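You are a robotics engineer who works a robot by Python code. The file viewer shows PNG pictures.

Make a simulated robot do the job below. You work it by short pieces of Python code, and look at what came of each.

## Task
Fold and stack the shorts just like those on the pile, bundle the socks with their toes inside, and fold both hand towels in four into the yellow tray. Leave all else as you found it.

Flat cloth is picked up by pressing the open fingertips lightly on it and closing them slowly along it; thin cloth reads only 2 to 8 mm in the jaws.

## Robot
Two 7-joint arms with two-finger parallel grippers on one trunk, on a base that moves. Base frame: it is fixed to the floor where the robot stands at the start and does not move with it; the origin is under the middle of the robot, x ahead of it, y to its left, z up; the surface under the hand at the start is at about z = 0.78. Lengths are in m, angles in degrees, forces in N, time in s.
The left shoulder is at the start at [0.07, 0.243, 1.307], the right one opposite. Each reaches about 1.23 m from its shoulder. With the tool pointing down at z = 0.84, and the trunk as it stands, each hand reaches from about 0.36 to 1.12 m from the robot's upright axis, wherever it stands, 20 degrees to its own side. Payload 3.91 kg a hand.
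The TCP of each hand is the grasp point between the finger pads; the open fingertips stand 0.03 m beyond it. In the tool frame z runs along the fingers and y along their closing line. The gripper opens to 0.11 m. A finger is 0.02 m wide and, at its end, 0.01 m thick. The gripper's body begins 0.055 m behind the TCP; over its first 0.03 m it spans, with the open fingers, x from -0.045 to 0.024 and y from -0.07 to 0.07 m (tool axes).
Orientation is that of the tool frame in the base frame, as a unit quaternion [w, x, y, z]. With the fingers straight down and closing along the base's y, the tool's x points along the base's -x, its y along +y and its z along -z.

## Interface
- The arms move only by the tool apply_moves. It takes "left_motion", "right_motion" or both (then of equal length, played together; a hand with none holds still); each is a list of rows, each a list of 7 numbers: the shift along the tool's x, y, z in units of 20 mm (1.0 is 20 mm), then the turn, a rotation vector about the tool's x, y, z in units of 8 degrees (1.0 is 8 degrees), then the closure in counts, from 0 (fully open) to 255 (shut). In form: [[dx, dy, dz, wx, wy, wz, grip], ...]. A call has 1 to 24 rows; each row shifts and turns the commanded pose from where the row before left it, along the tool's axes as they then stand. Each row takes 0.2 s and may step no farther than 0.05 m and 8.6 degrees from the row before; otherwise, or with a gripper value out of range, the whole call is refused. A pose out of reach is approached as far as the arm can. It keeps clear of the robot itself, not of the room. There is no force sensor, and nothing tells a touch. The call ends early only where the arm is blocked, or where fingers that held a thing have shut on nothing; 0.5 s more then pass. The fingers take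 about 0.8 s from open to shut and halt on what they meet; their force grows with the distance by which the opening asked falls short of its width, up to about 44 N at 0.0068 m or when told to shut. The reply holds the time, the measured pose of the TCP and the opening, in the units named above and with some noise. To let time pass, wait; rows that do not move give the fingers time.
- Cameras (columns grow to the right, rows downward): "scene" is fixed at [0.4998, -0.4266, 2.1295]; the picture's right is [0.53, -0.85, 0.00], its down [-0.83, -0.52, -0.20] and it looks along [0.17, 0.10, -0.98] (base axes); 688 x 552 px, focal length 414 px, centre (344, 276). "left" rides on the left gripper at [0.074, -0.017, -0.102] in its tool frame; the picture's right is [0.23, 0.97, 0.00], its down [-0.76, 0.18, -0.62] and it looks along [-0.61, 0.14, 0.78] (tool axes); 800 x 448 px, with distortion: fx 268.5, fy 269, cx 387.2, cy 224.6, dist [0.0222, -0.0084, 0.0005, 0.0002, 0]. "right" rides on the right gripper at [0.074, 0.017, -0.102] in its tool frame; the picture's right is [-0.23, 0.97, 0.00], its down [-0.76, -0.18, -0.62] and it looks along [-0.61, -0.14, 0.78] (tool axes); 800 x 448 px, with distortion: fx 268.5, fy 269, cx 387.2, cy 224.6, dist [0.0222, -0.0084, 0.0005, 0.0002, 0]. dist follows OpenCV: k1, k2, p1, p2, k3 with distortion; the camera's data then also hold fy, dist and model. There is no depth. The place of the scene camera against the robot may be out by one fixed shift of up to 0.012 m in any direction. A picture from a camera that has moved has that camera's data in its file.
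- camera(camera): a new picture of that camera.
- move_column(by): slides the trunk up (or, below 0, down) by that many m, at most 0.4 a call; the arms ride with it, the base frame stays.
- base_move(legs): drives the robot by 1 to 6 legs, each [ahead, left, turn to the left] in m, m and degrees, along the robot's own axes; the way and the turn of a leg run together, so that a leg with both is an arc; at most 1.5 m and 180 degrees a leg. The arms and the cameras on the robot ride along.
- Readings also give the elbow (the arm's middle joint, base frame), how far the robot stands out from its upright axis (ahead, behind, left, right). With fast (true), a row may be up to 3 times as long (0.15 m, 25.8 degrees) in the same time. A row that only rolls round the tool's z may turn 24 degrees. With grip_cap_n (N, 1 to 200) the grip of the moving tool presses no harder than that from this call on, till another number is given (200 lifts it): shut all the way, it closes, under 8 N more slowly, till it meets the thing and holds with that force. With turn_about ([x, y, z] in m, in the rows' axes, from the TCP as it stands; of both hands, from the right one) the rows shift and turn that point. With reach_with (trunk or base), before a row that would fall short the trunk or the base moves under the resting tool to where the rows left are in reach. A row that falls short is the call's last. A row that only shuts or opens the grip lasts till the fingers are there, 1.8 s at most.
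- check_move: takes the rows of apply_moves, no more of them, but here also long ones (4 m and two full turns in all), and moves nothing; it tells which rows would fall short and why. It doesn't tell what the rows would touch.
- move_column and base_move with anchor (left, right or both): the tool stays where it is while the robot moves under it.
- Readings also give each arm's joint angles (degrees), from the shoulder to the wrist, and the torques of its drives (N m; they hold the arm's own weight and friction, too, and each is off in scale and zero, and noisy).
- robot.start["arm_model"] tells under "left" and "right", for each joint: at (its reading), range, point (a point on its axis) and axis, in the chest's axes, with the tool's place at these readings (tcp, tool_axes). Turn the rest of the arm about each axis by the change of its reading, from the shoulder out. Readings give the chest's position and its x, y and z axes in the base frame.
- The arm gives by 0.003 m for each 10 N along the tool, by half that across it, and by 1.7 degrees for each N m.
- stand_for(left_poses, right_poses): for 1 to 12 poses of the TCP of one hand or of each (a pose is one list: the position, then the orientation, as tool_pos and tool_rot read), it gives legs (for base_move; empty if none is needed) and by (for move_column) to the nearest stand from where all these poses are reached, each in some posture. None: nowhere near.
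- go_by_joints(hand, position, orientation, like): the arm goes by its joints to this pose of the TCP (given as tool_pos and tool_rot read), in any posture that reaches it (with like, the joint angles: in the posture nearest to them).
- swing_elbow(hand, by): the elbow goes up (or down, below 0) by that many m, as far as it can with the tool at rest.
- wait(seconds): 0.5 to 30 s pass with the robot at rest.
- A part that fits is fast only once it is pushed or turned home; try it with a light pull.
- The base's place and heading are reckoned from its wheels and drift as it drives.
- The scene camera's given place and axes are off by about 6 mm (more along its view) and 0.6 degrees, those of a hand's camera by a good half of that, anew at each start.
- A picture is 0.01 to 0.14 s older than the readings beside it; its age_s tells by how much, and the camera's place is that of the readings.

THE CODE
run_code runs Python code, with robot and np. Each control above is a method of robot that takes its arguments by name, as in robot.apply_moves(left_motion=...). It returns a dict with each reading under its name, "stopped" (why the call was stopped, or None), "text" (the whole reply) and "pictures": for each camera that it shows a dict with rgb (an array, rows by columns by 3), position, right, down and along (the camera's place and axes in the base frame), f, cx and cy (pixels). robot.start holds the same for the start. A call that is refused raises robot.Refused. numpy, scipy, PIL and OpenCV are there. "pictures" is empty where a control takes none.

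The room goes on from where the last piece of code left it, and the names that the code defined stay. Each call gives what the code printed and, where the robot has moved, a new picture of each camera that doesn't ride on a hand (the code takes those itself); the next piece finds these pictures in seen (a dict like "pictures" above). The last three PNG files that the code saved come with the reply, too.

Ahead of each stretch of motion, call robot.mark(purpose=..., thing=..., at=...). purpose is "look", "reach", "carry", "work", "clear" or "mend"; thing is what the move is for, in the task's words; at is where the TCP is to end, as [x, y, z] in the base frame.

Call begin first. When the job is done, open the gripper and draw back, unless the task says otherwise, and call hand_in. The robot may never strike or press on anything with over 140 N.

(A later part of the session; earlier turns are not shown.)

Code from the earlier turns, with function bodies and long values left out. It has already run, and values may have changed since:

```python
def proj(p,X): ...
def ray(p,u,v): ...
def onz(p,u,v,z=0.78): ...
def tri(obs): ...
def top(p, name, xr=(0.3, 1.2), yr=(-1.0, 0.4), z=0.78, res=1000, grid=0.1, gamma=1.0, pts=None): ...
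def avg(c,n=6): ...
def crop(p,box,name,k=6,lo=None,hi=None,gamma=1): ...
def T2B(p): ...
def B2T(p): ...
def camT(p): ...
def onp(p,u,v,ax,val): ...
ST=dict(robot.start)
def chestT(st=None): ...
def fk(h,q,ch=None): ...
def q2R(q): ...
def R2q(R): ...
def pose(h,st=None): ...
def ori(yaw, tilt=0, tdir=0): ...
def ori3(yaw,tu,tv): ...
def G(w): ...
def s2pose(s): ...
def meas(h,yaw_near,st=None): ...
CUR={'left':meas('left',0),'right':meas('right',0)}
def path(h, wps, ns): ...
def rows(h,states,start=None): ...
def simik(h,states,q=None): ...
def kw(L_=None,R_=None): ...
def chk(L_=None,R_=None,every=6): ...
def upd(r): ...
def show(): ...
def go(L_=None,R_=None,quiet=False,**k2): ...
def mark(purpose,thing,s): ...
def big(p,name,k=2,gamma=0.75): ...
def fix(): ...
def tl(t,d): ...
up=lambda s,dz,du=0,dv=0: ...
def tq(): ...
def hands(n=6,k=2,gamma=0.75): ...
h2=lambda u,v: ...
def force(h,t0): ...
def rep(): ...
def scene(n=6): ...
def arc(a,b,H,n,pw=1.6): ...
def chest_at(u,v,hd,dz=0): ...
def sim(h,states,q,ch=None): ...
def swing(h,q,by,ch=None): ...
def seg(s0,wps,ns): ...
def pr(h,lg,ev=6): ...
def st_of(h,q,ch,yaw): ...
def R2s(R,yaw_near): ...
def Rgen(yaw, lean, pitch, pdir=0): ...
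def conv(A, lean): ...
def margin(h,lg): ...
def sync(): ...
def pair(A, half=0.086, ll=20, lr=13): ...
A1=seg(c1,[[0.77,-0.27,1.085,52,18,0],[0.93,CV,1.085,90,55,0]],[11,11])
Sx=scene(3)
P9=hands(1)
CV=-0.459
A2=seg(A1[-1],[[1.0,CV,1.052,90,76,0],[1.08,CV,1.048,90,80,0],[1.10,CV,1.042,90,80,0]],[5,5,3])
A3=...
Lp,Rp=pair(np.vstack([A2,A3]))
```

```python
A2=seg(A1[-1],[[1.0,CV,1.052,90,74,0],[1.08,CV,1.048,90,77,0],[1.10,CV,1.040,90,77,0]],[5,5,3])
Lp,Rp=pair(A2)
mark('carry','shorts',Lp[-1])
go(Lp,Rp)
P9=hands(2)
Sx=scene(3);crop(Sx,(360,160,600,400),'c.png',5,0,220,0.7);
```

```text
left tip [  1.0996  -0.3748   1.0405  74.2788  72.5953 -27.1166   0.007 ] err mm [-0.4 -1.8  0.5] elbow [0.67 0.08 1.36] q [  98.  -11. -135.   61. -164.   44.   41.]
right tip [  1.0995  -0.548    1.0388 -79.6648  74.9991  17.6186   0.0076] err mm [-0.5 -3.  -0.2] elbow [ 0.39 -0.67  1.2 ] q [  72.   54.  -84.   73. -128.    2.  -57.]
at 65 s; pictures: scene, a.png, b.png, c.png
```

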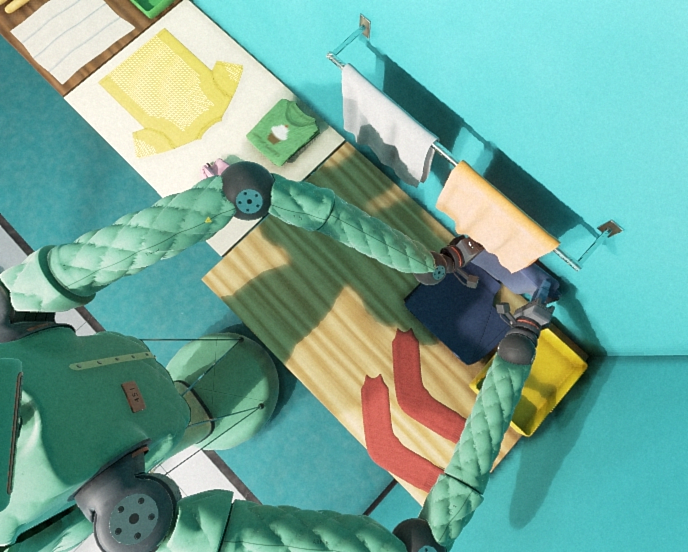

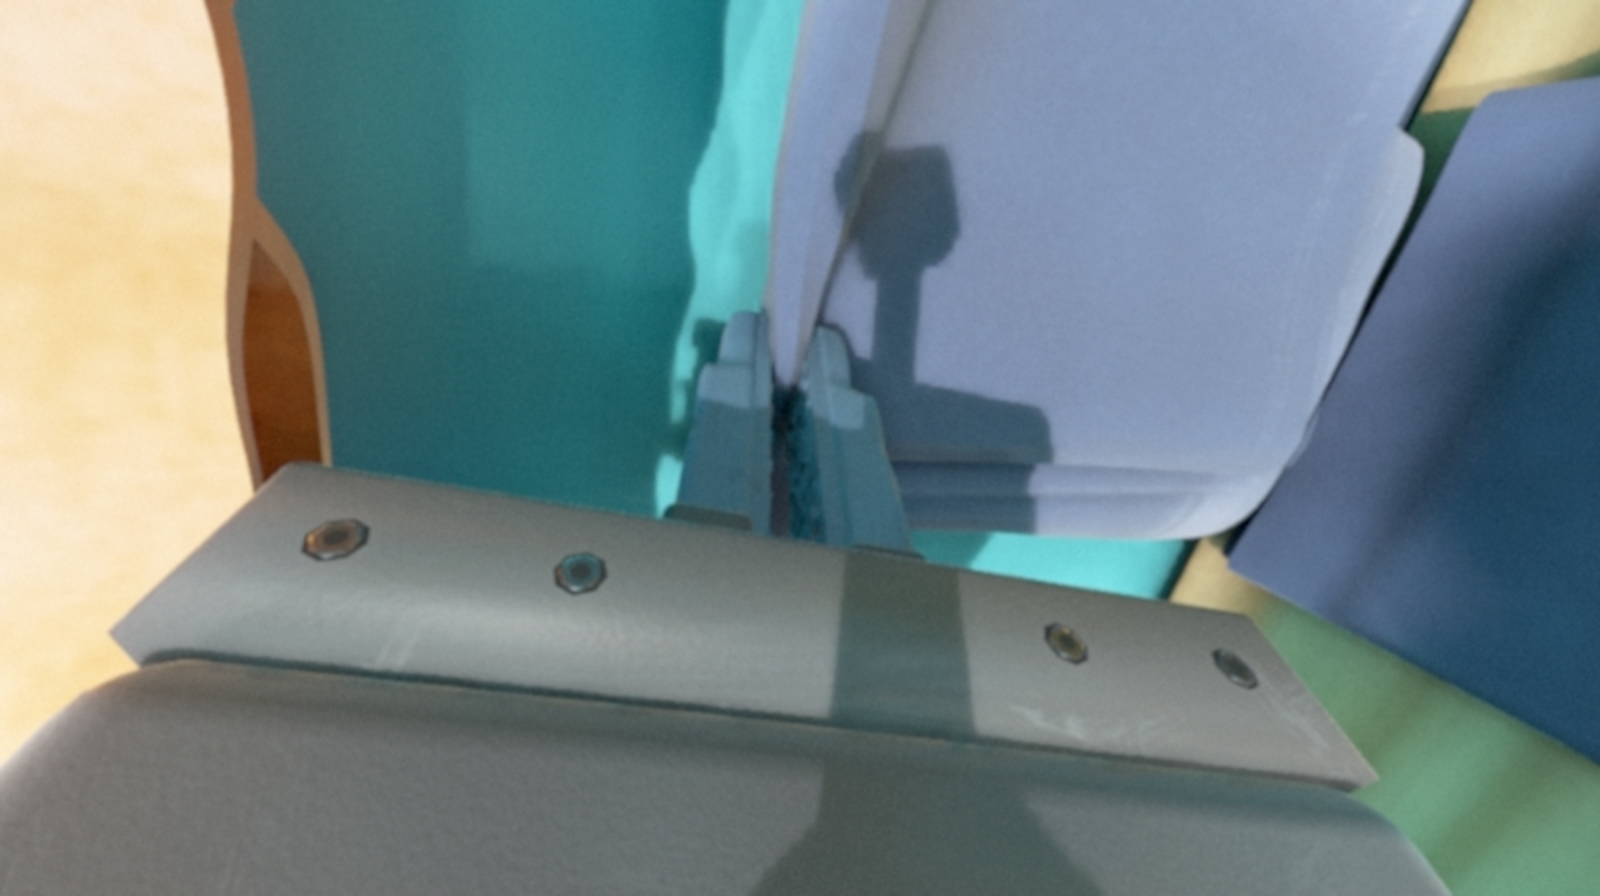

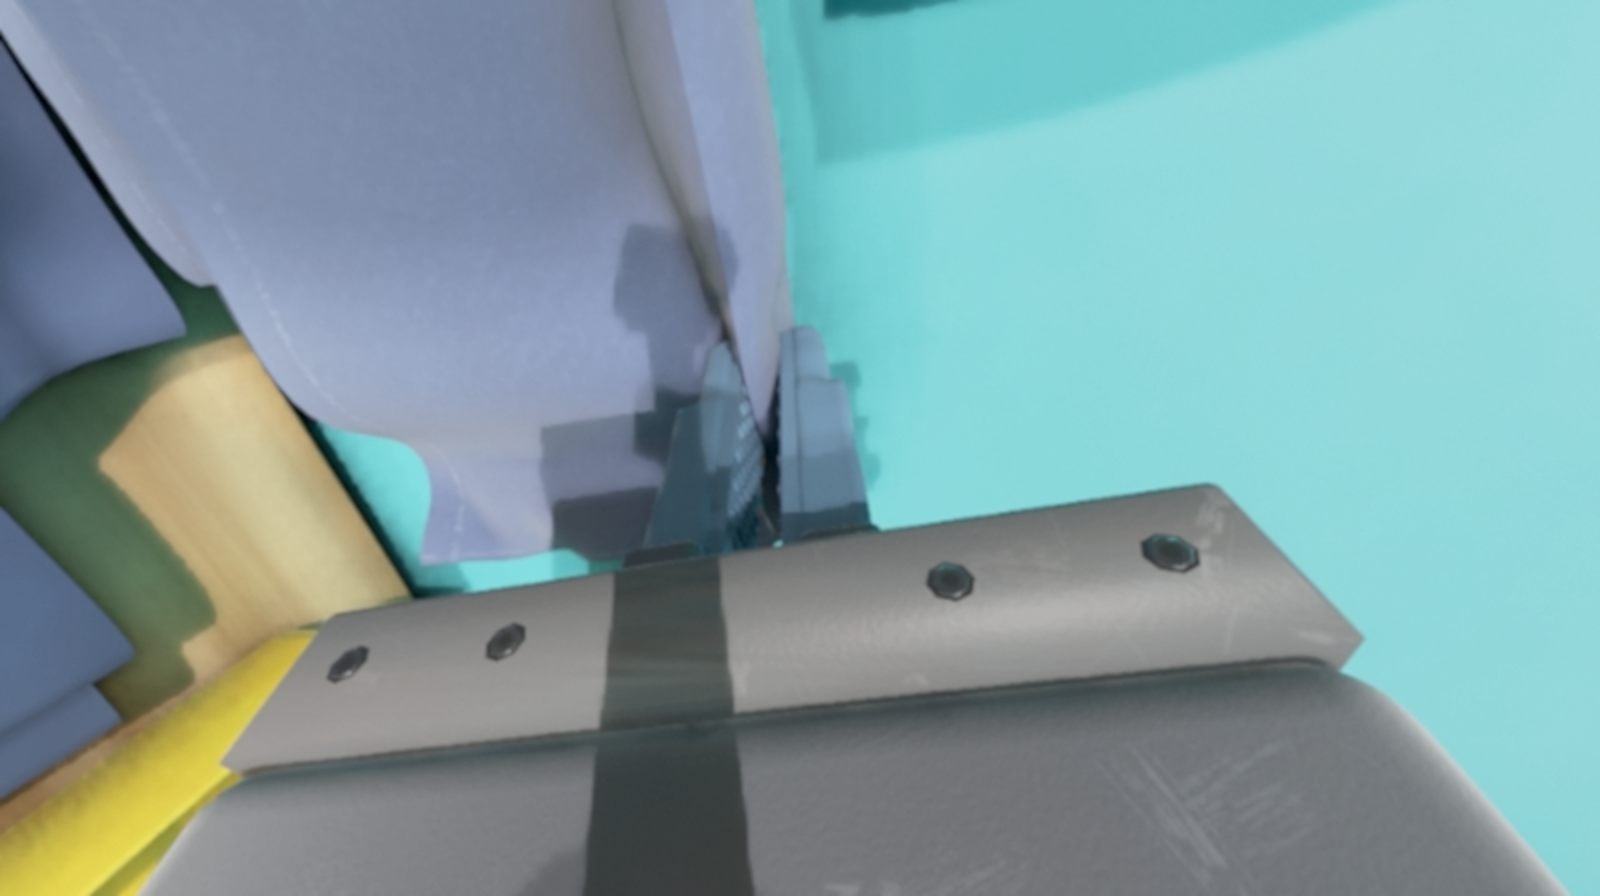

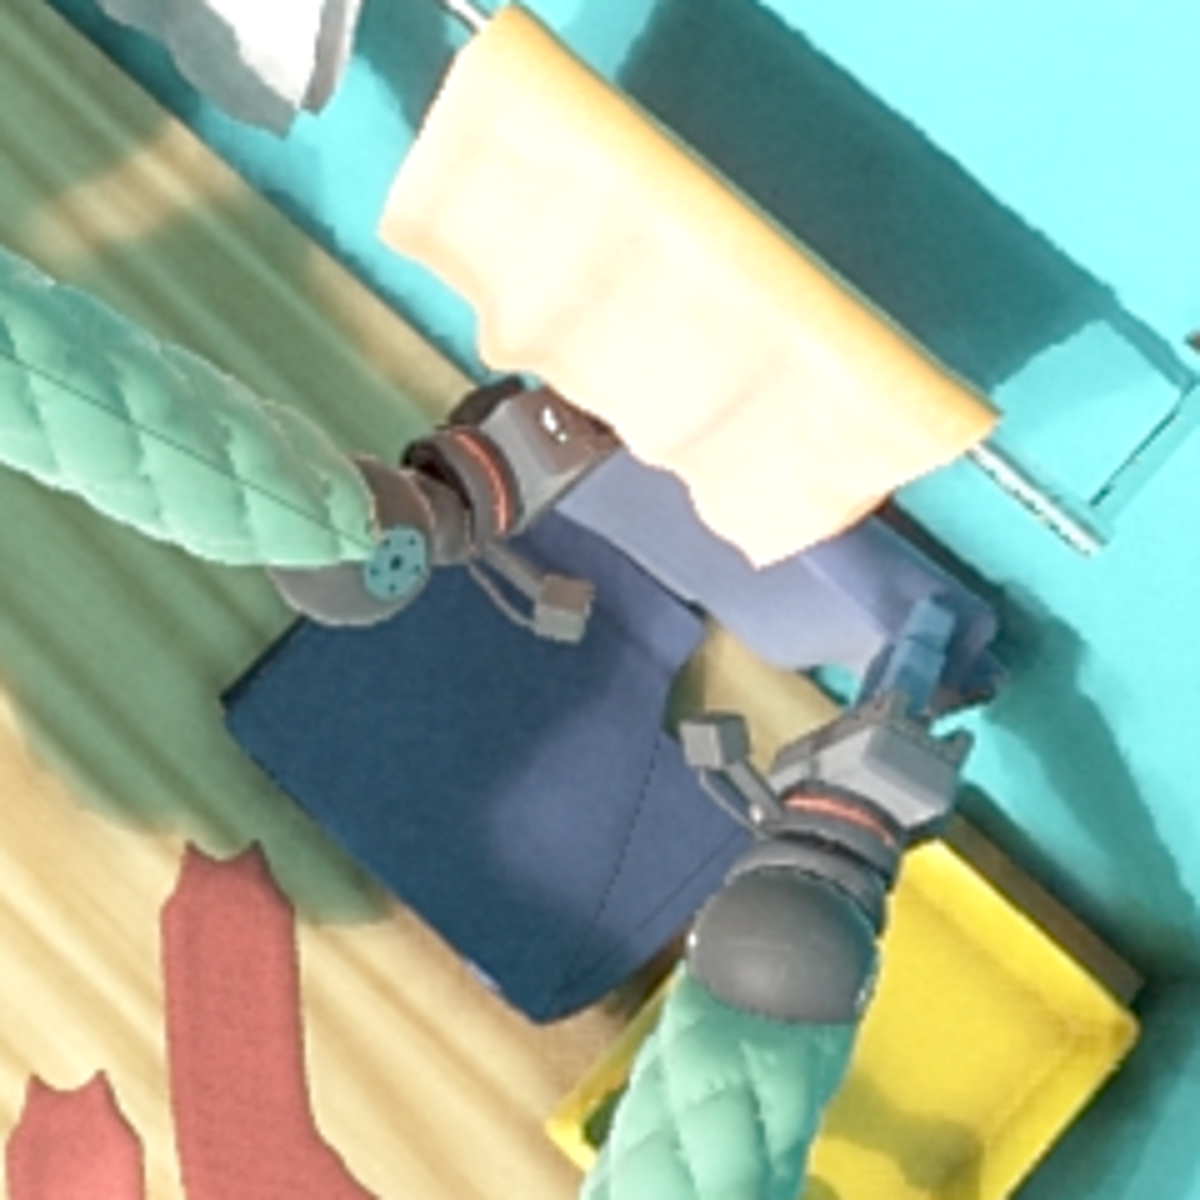

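```python
print('waist corner',tri([(P9['left'],*h2(1423,150)),(P9['right'],*h2(197,284))]))
print('pile corner',tri([(P9['left'],*h2(1490,93)),(P9['right'],*h2(186,333))]))
for z in(0.80,0.81,0.82):print(onz(P9['left'],*h2(1228,568),z),onz(P9['left'],*h2(1255,510),z),onz(P9['left'],*h2(1360,330),z))
print(onp(P9['left'],*h2(1000,535),0,1.115),onp(P9['right'],*h2(420,563),0,1.095))
```

```text
waist corner (array([ 1.0994, -0.4887,  0.8233]), [0.0029655976590034798, 0.0029655976590034177])
pile corner (array([ 1.0873, -0.5038,  0.8256]), [0.0021049119201491545, 0.002104911920149239])
[ 1.0994 -0.3173  0.8   ] [ 1.1009 -0.3467  0.8   ] [ 1.0986 -0.4285  0.8   ]
[ 1.0946 -0.3202  0.81  ] [ 1.096  -0.3485  0.81  ] [ 1.0938 -0.4275  0.81  ]
[ 1.0897 -0.323   0.82  ] [ 1.0911 -0.3503  0.82  ] [ 1.0889 -0.4266  0.82  ]
[ 1.115  -0.3196  0.9225] [ 1.095  -0.6128  0.8615]
at 65 s; pictures: none, as the robot has not moved
```

```python
CV=-0.456
A3=seg(A2[-1],[[1.106,CV,1.024,90,76,0],[1.072,CV,1.0,90,74,0],[1.048,CV,0.957,90,70,0],[0.968,CV,0.895,90,64,0],[0.885,CV,0.85,90,60,0]],[3,4,4,6,6])
Lp,Rp=pair(A3)
print(robot.check_move(**kw(Lp,Rp))['text'])
go(Lp[:11],Rp[:11])
P9=hands(2)
Sx=scene(3);crop(Sx,(360,160,600,400),'c.png',5,0,220,0.7);
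```

```text
every row is in reach
left tip [  1.0474  -0.3719   0.9585  75.5816  66.6093 -26.144    0.007 ] err mm [-0.6 -1.9  1.5] elbow [0.67 0.09 1.32] q [  94.   -9. -132.   65. -164.   47.   40.]
right tip [  1.0472  -0.5436   0.9555 -80.6816  68.6804  17.0957   0.0076] err mm [-0.8 -1.6 -0.5] elbow [ 0.36 -0.68  1.18] q [  66.   56.  -82.   78. -128.    4.  -58.]
at 69 s; pictures: scene, a.png, b.png, c.png
```

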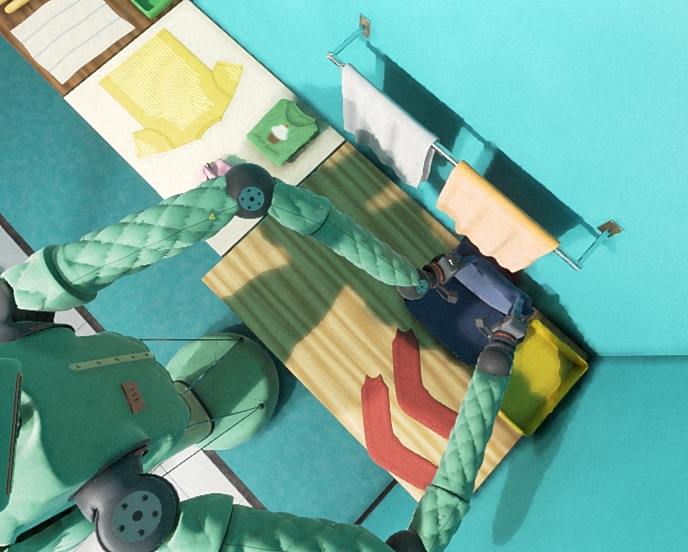

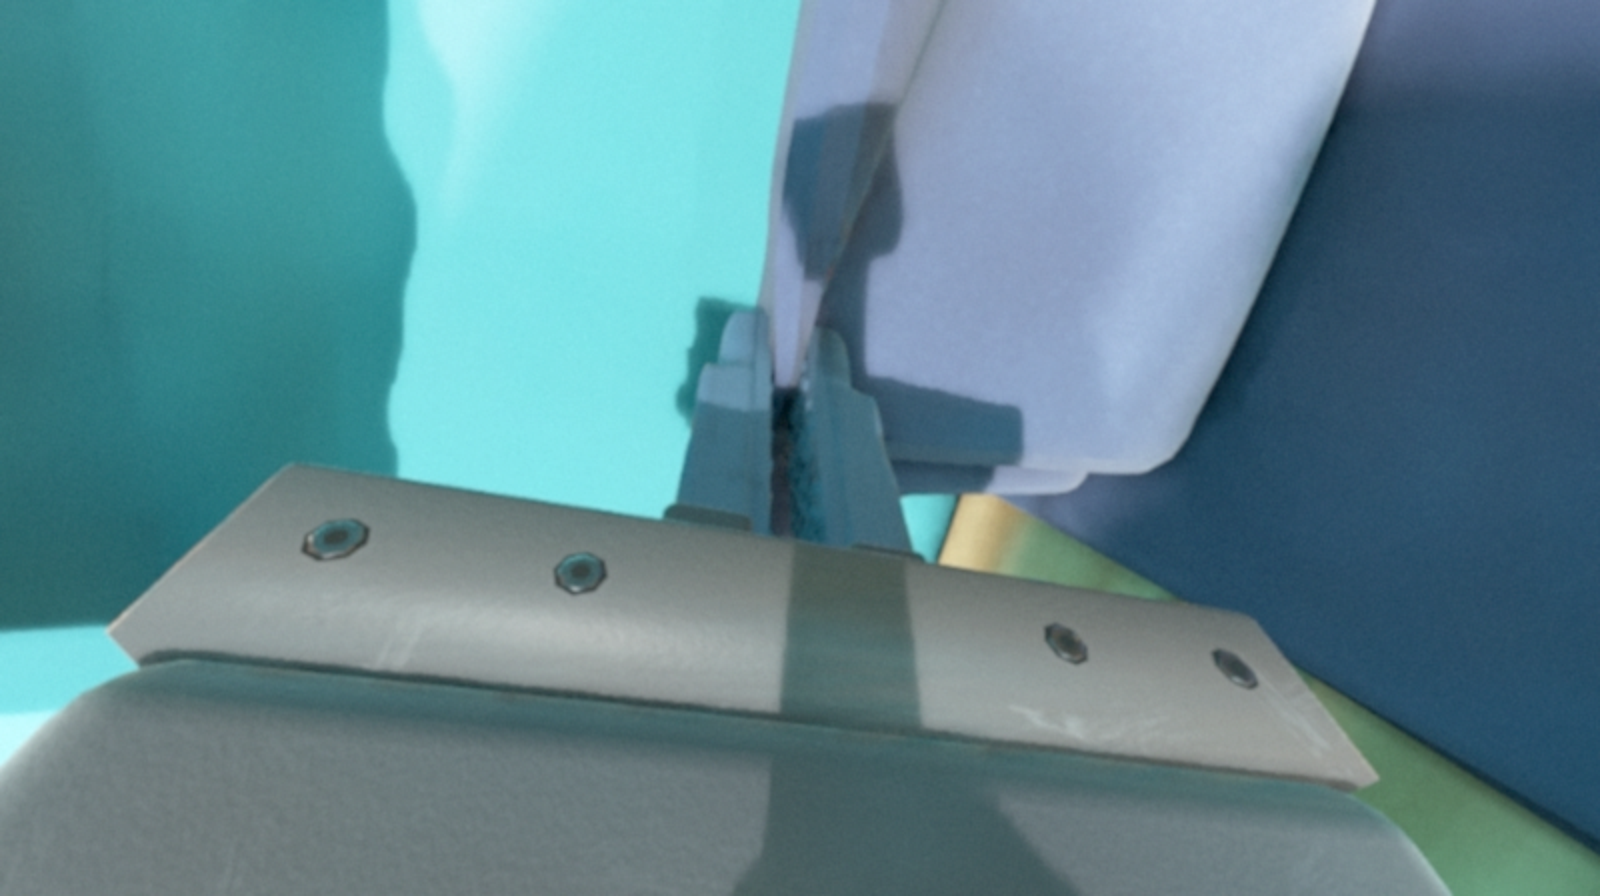

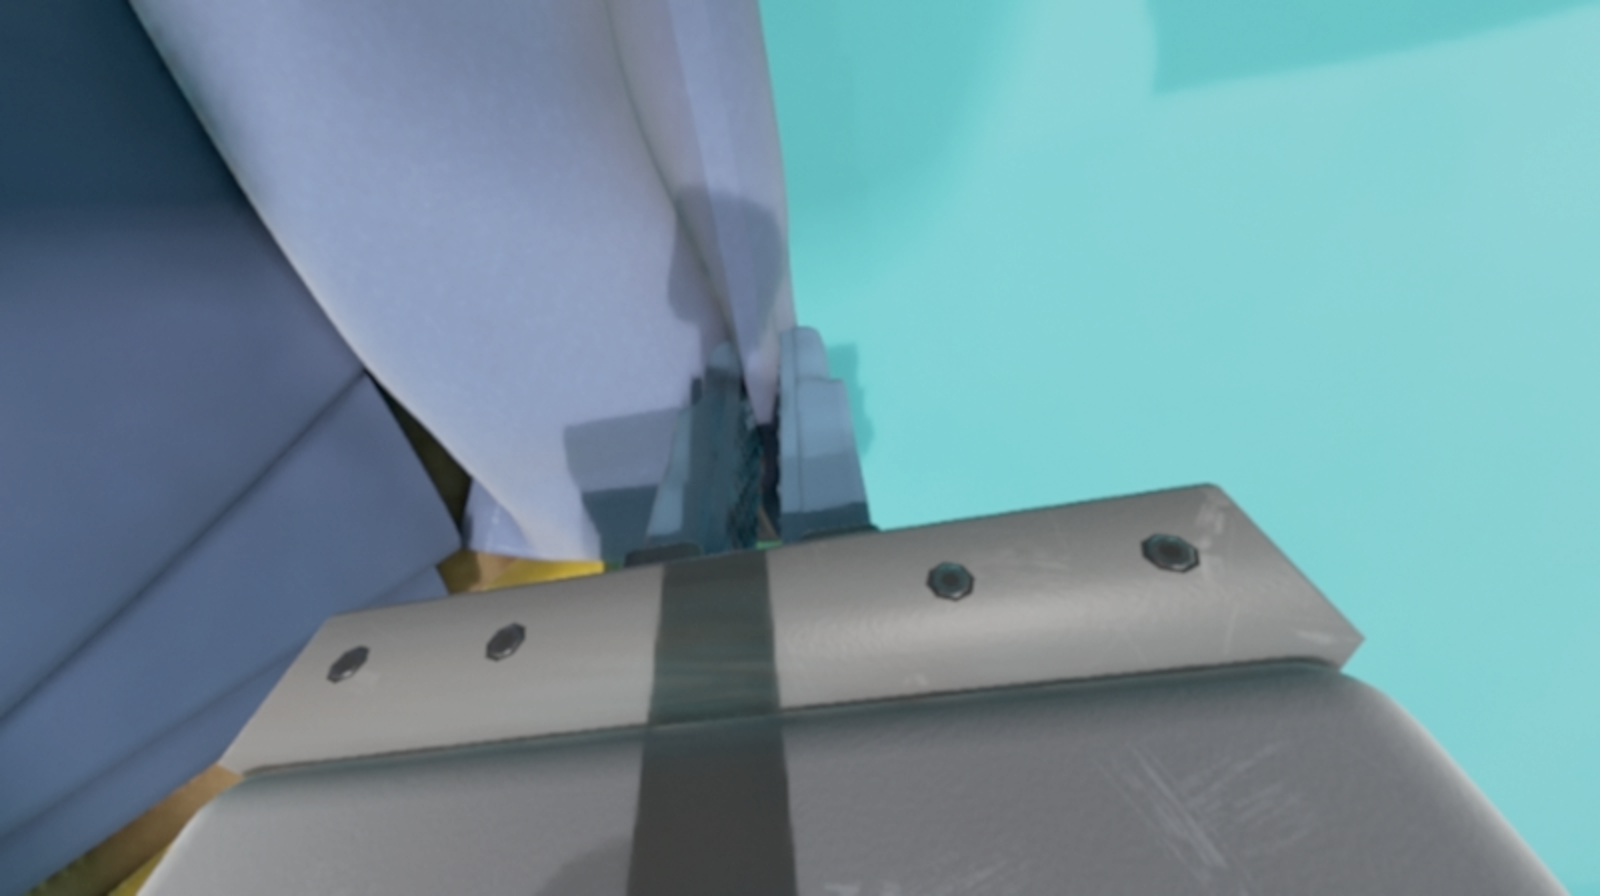

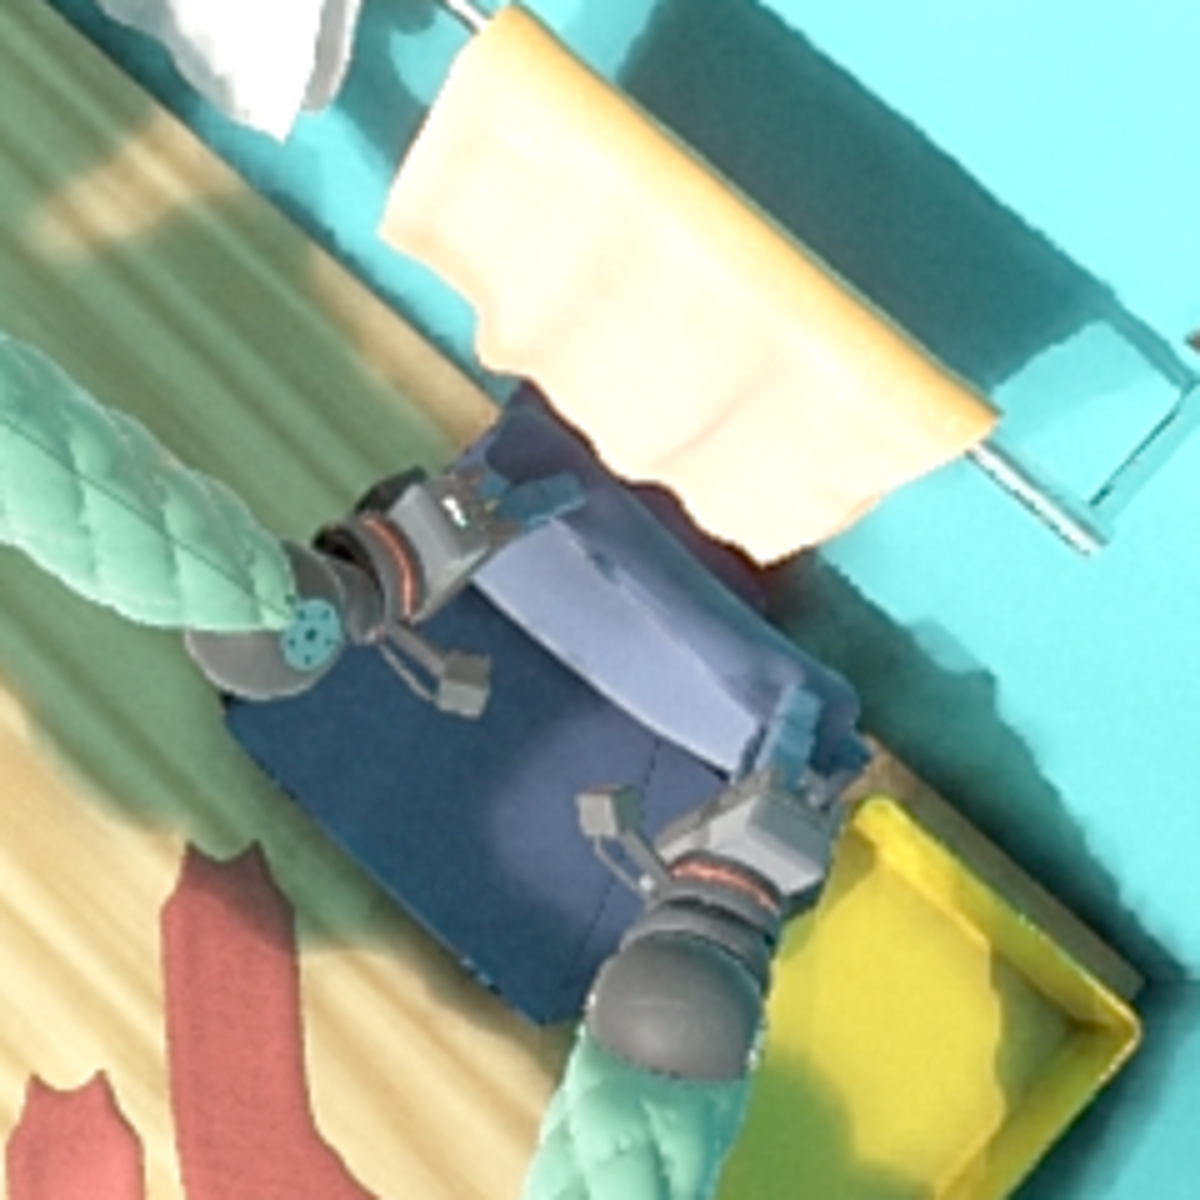

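```python
mark('carry','shorts',Lp[-1])
go(Lp[11:],Rp[11:])
P9=hands(2)
Sx=scene(4);top(Sx,'c.png',xr=(0.7,1.2),yr=(-0.75,-0.2),res=2200,gamma=0.6,z=0.82,grid=0.05);
```

```text
left tip [  0.884   -0.3711   0.8526  78.0964  57.101  -24.3701   0.007 ] err mm [-1.  -1.1  2.6] elbow [0.67 0.09 1.29] q [  91.   -8. -132.   81. -162.   57.   44.]
right tip [  0.8845  -0.5429   0.8498 -82.4113  58.9306  15.8883   0.0076] err mm [-0.5 -0.9  0.8] elbow [ 0.24 -0.72  1.14] q [  46.   66.  -70.   94. -140.   11.  -49.]
at 72 s; pictures: scene, a.png, b.png, c.png
```

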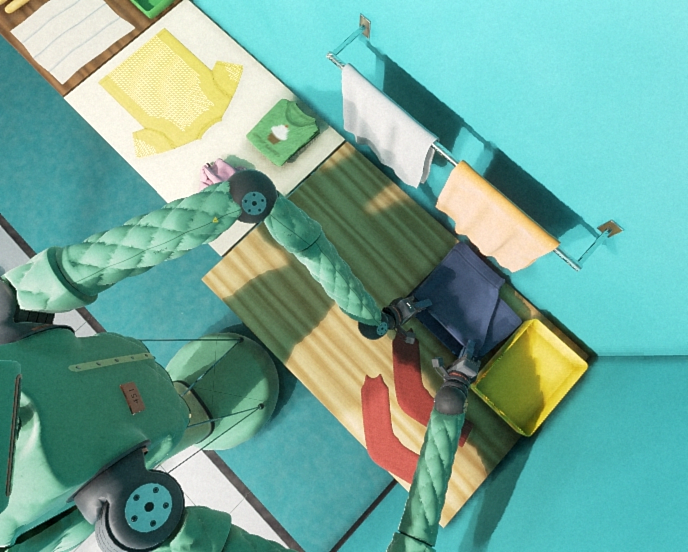

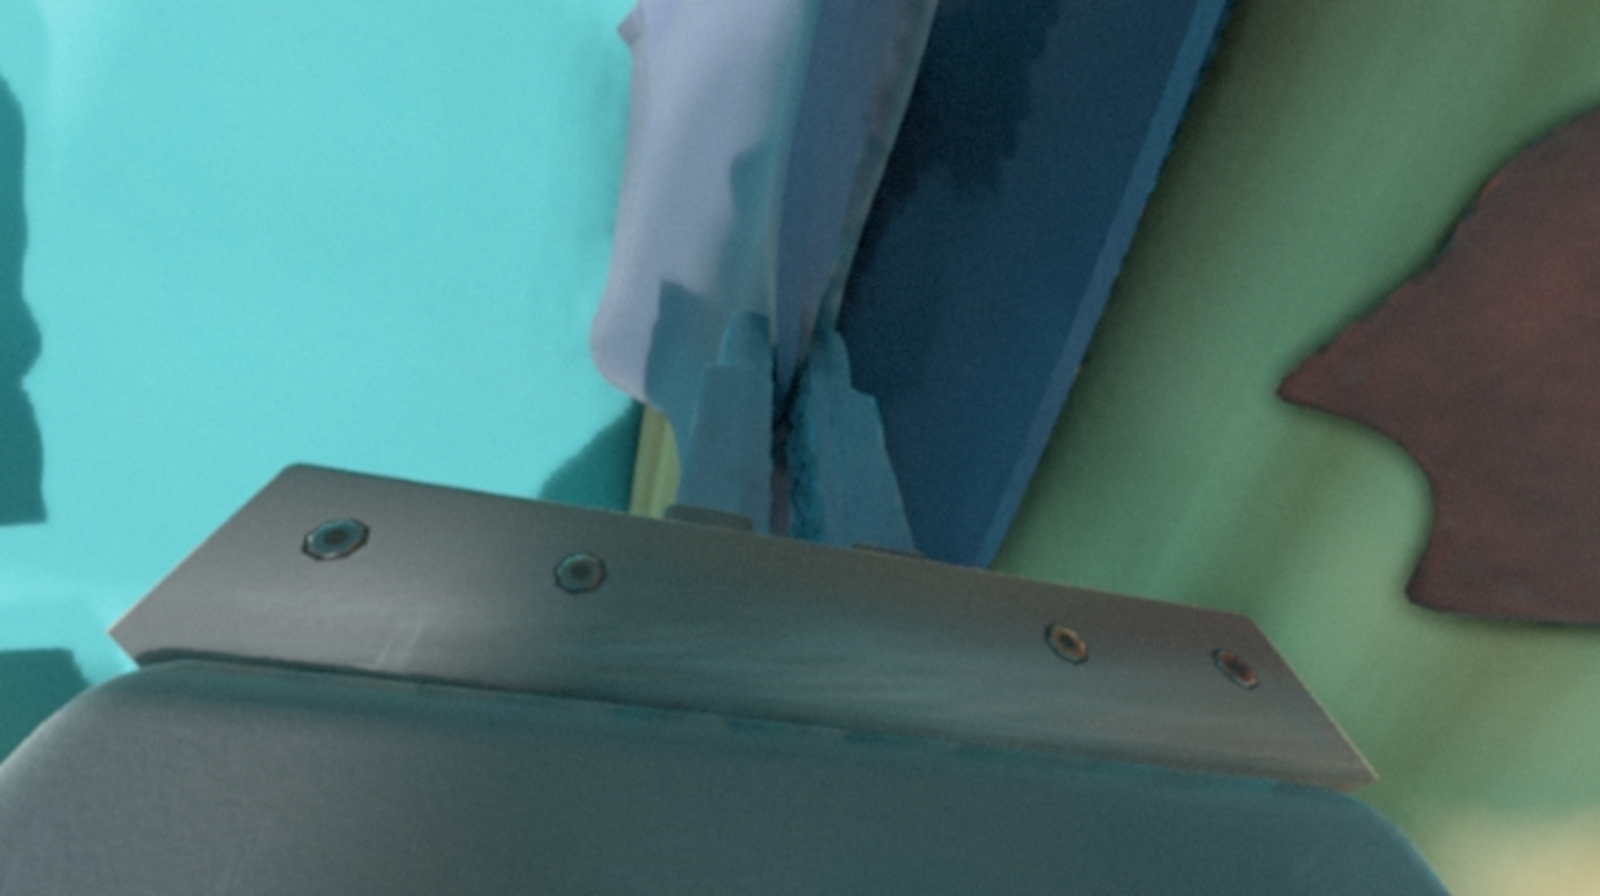

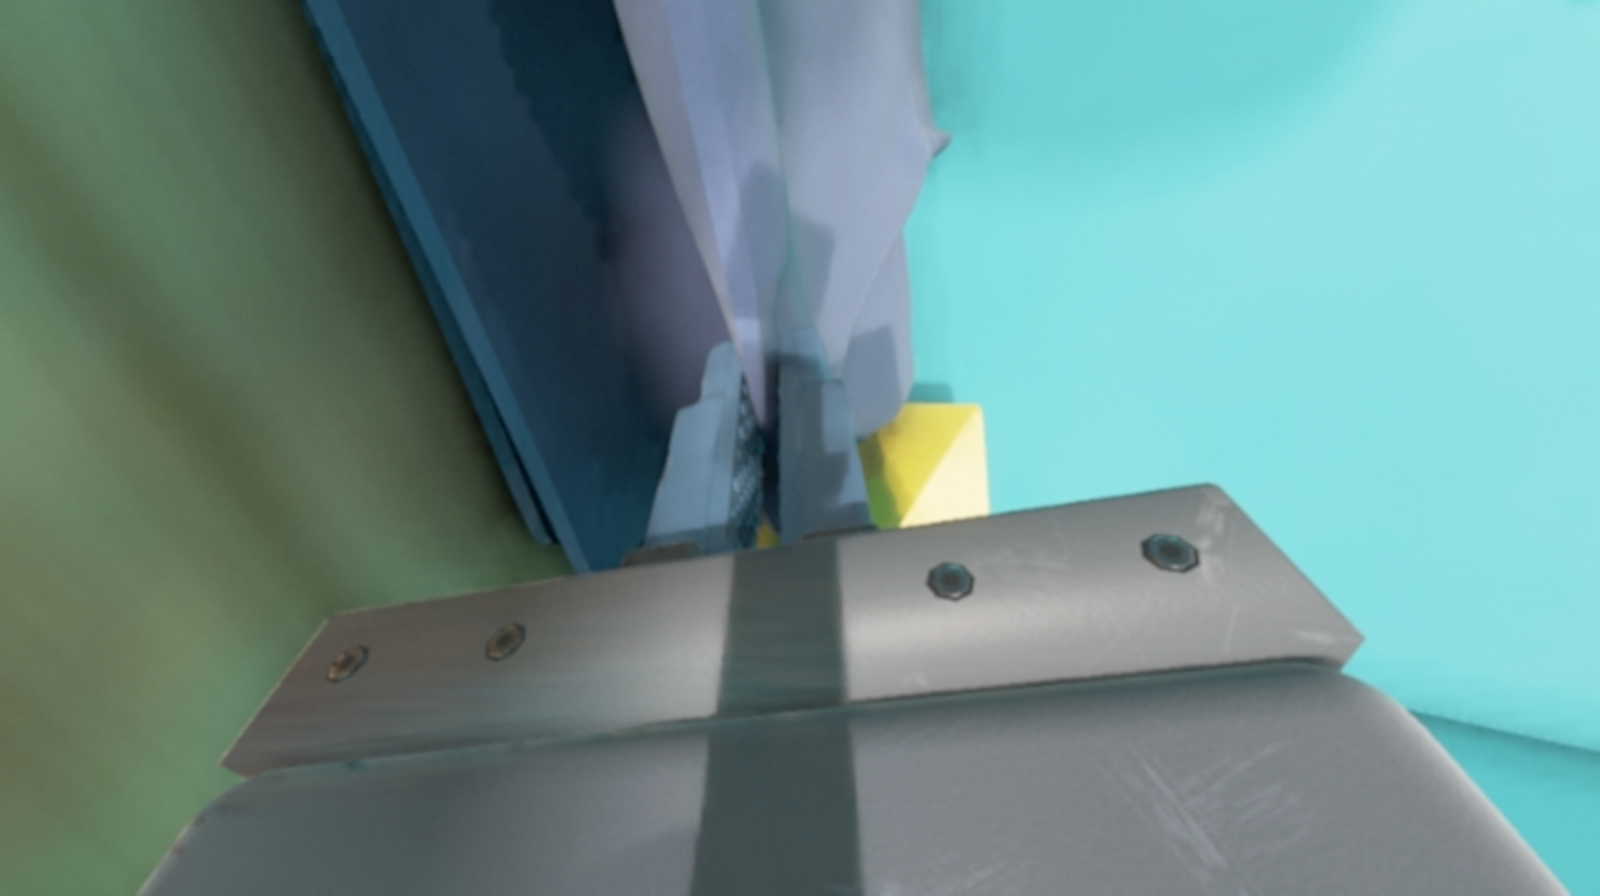

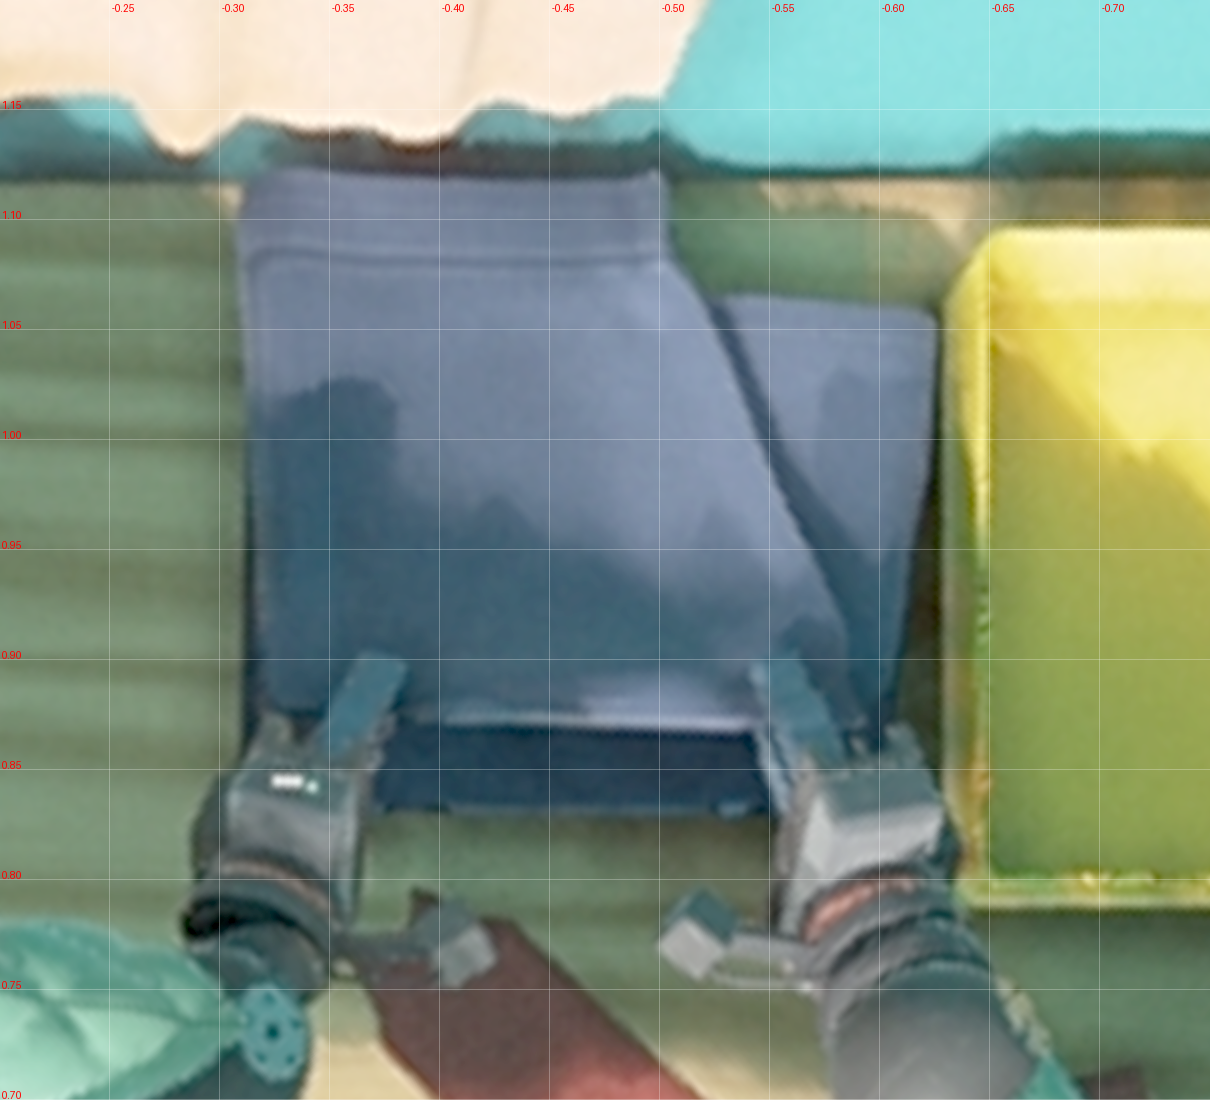

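```python
A4=seg(A3[-1],[[0.862,CV,0.834,90,60,0]],[4])
A5=seg(A4[-1],[[0.864,CV,0.839,90,60,0.032]],[3])
Lp,Rp=pair(np.vstack([A4,A5,A5[-1]]))
mark('carry','shorts',Lp[-1])
go(Lp,Rp,quiet=True)
def back(h,d,dz=0,w=None):
    s=CUR[h].copy();R=ori3(*s[3:6]);s[:3]-=d*R[:,2];s[2]+=dz
    if w is not None:s[6]=w
    return s
Lb=back('left',0.055,-0.01,0.04);Rb=back('right',0.055,-0.01,0.04)
mark('clear','shorts',Lb)
go(path('left',[Lb],[6]),path('right',[Rb],[6]))
P9=hands(4)
Sx=scene(8);top(Sx,'c.png',xr=(0.7,1.2),yr=(-0.75,-0.2),res=2200,gamma=0.6,z=0.82,grid=0.05);
```

```text
left tip [  0.8187  -0.3519   0.8568  78.1358  56.9786 -24.0764   0.04  ] err mm [-0.5 -0.8  2. ] elbow [0.68 0.11 1.3 ] q [  92.   -7. -131.   90. -163.   65.   46.]
right tip [  0.8176  -0.555    0.855  -82.4037  58.5949  16.0887   0.0386] err mm [ 0.  -0.6  0.3] elbow [ 0.18 -0.74  1.16] q [  36.   72.  -62.  101. -145.   11.  -45.]
at 76 s; pictures: scene, a.png, b.png, c.png
```

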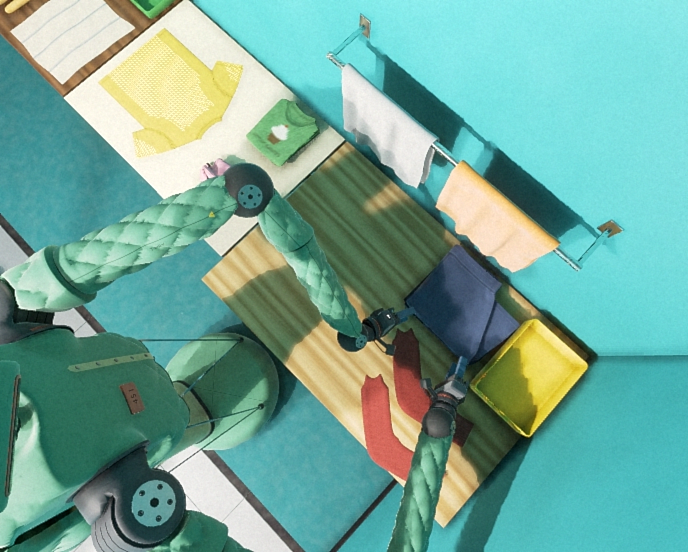

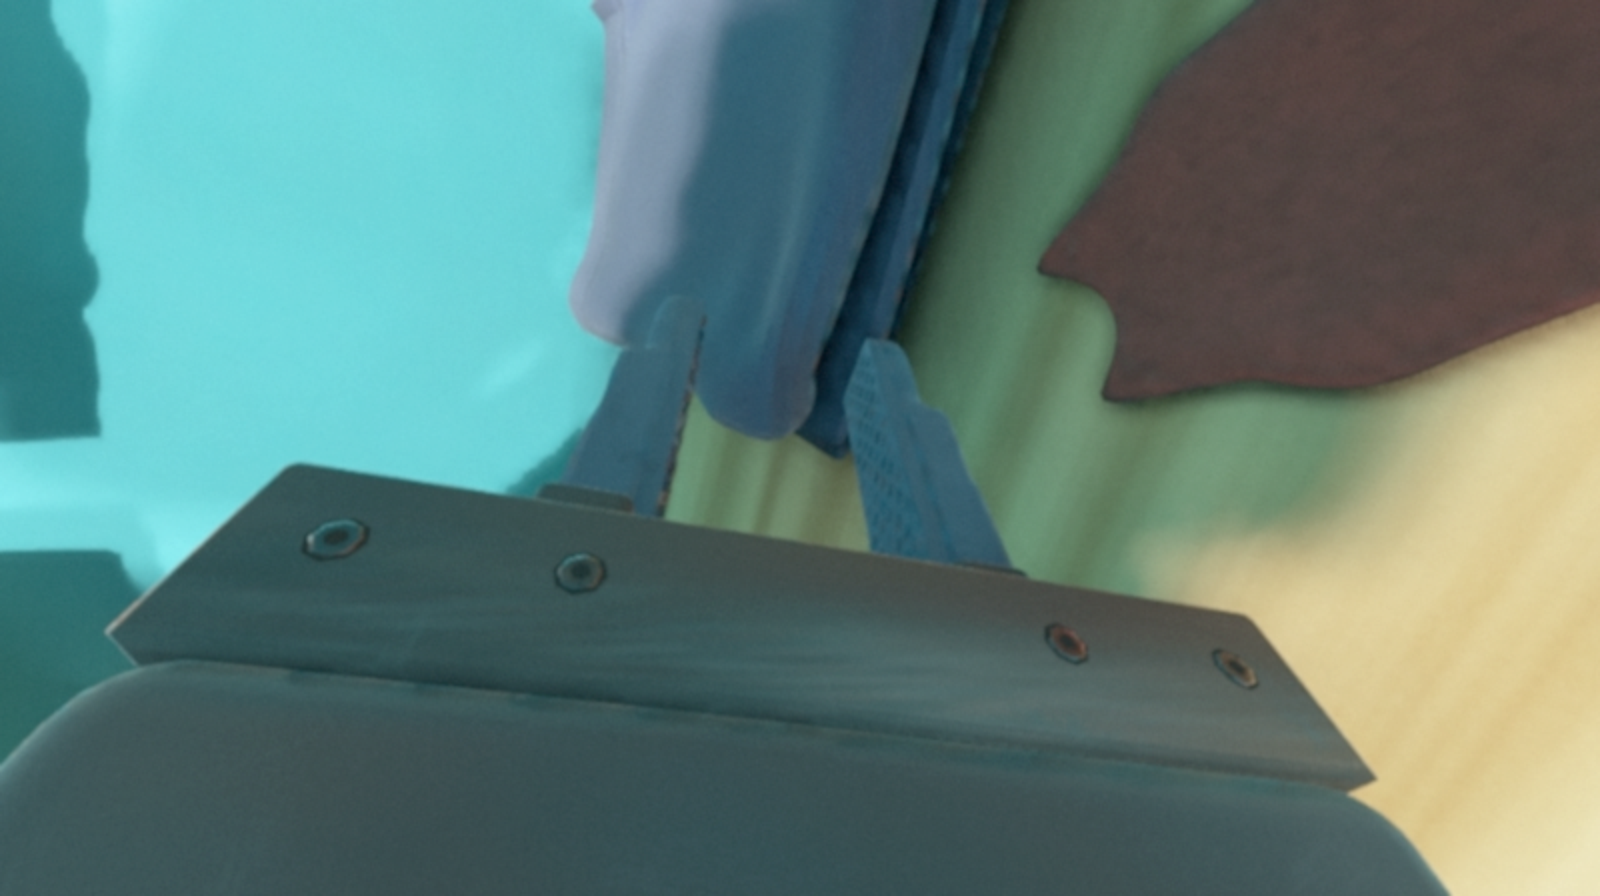

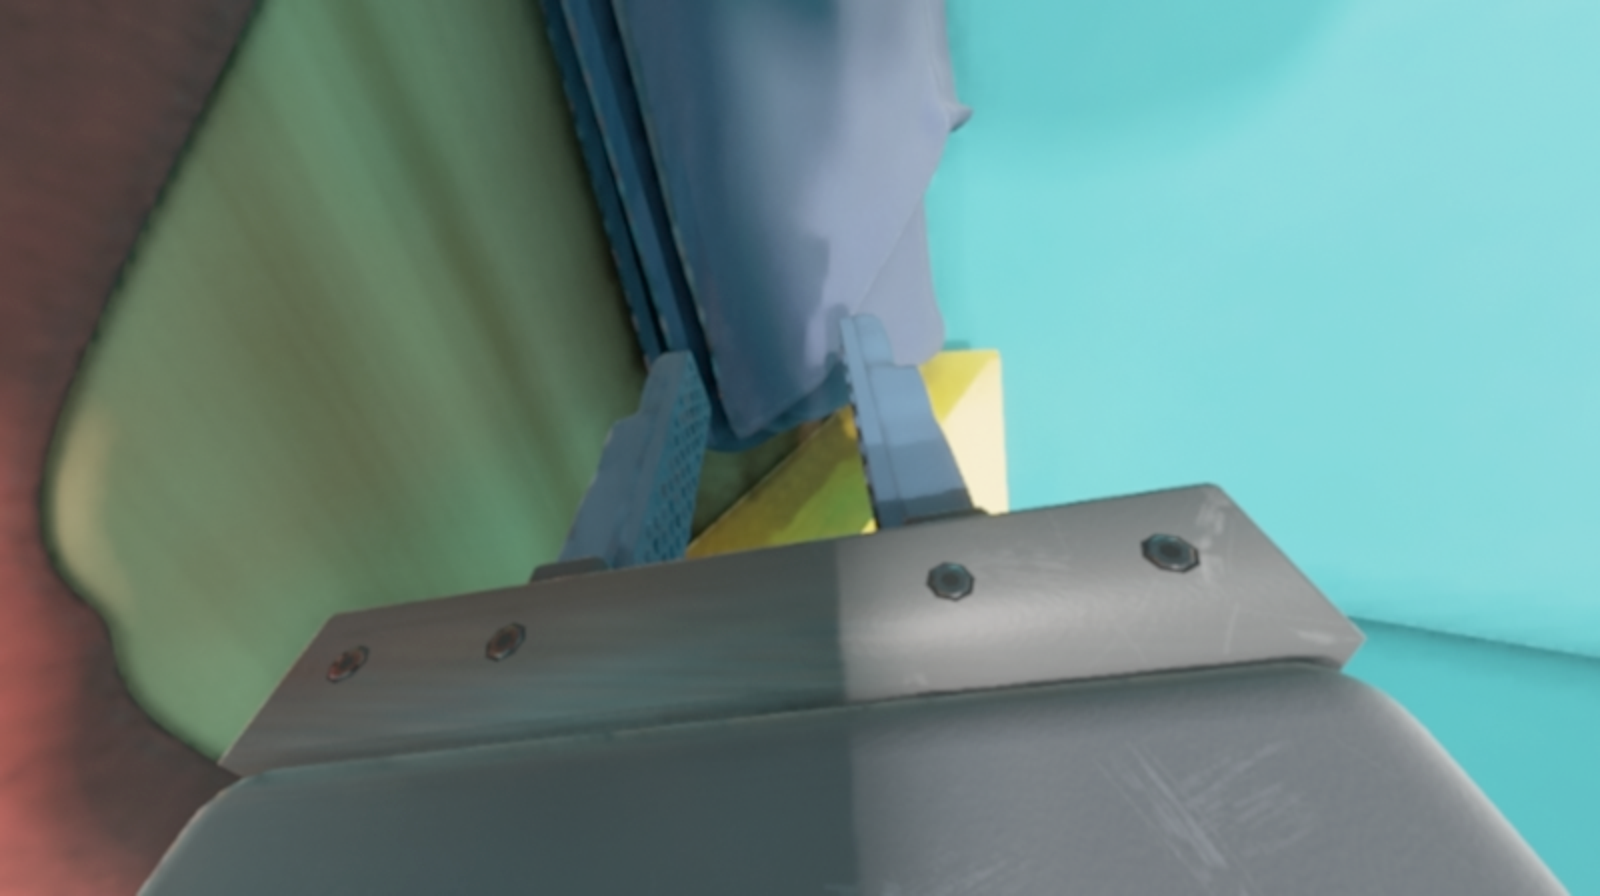

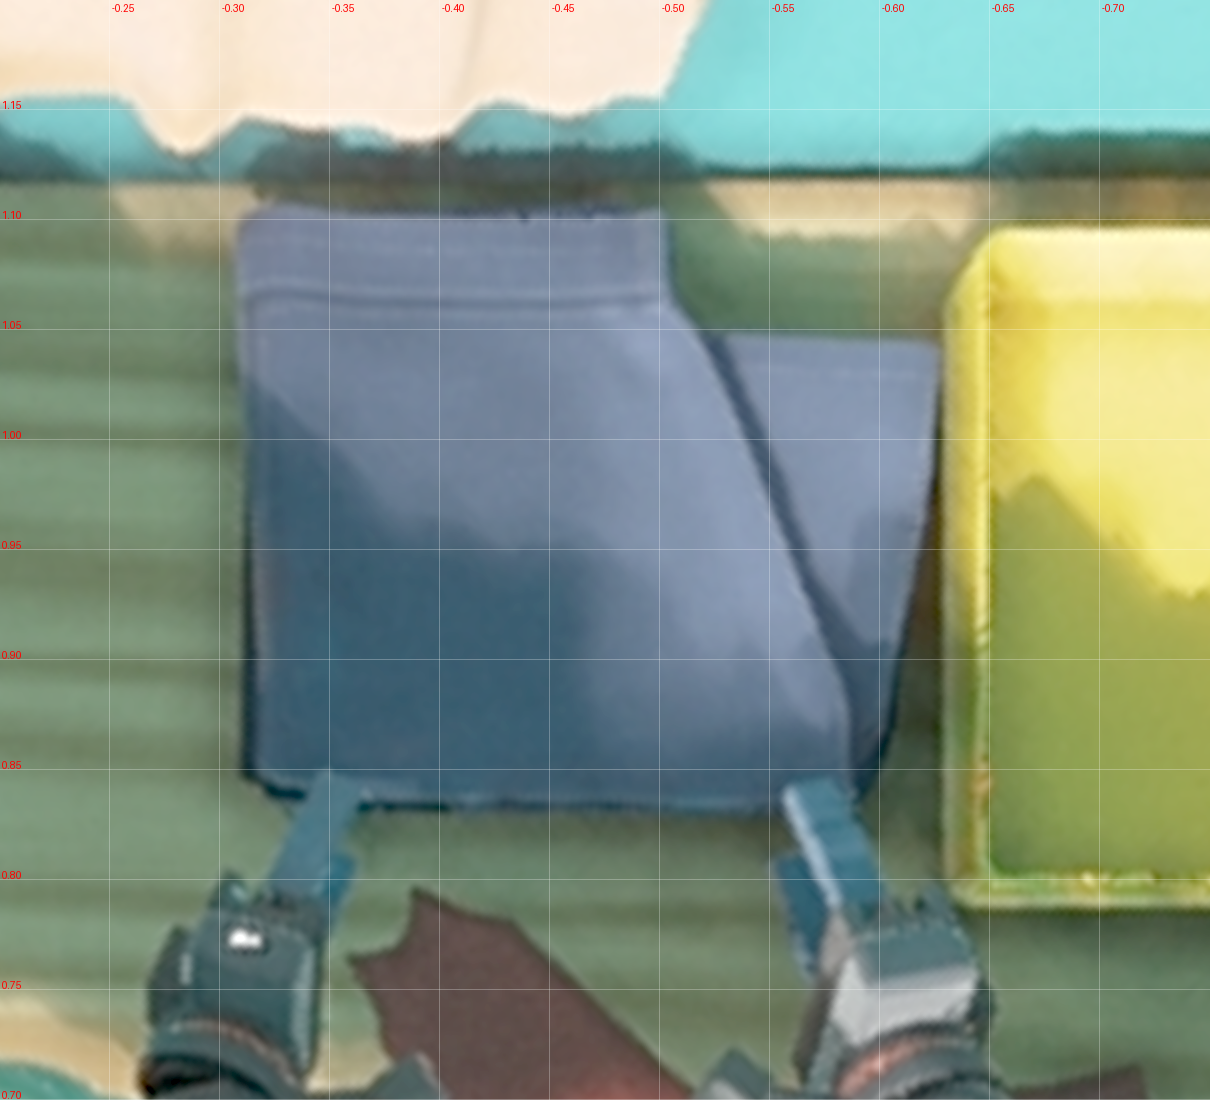

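```python
fix()
Lg=np.array([0.582,-0.435,0.835,139,0,0,0.046]);Rg=np.array([0.505,-0.741,0.835,-166,0,0,0.046])
Lp=path('left',[[0.72,-0.385,0.885,105,30,-12,0.044],Lg],[7,8]);Rp=path('right',[[0.68,-0.63,0.885,-120,30,8,0.044],Rg],[7,8])
chk(Lp,Rp,3)
for h,s_,g in(('left',Lp,Lg),('right',Rp,Rg)):
    l=sim(h,np.vstack([s_,seg(g,[up(g,-0.05),up(g,0.06,0.05),up(g,-0.05,0.172,0.03)],[3,5,6])]),ST[h+'_joint angles']);print(h,margin(h,l))
```

```text
left_motion 15 max step 0.0215352392142706 5.954738350149191
right_motion 15 max step 0.028077042060396875 6.993934905660417
every row is in reach
left 2 [  92.   -6. -124.   92. -147.   62.   44.] [0.68 0.11 1.3 ] 0.0
left 5 [  91.   -6. -118.   91. -131.   63.   44.] [0.68 0.11 1.3 ] 0.0
left 8 [  88.   -7. -112.   89. -118.   67.   47.] [0.68 0.09 1.27] 0.0
left 11 [  84.  -10. -108.   85. -108.   71.   53.] [0.67 0.07 1.23] 0.0
left 14 [  78.  -13. -106.   80.  -99.   75.   61.] [0.65 0.04 1.19] 0.0
right 2 [  49.   79.  -75.  105. -118.   21.  -50.] [ 0.16 -0.76  1.22] 0.0
right 5 [  51.   84.  -75.  107. -106.   34.  -44.] [ 0.13 -0.77  1.25] 0.0
right 8 [  51.   88.  -75.  108. -100.   45.  -32.] [ 0.1  -0.77  1.27] 0.0
right 11 [ 50.  90. -75. 107. -97.  55. -19.] [ 0.08 -0.77  1.29] 0.0
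right 14 [ 48.  92. -77. 105. -97.  61.  -6.] [ 0.07 -0.77  1.3 ] 0.0
left margin [ 78.   9.  18.  52.   7.  37. 111.] elbow zmin 1.16 vmin 0.04 err 0.000 maxdq 5
right margin [109.  55.  67.  36.  30.  44. 122.] elbow zmin 1.18 vmin -0.77 err 0.000 maxdq 9
at 76 s; pictures: scene
```

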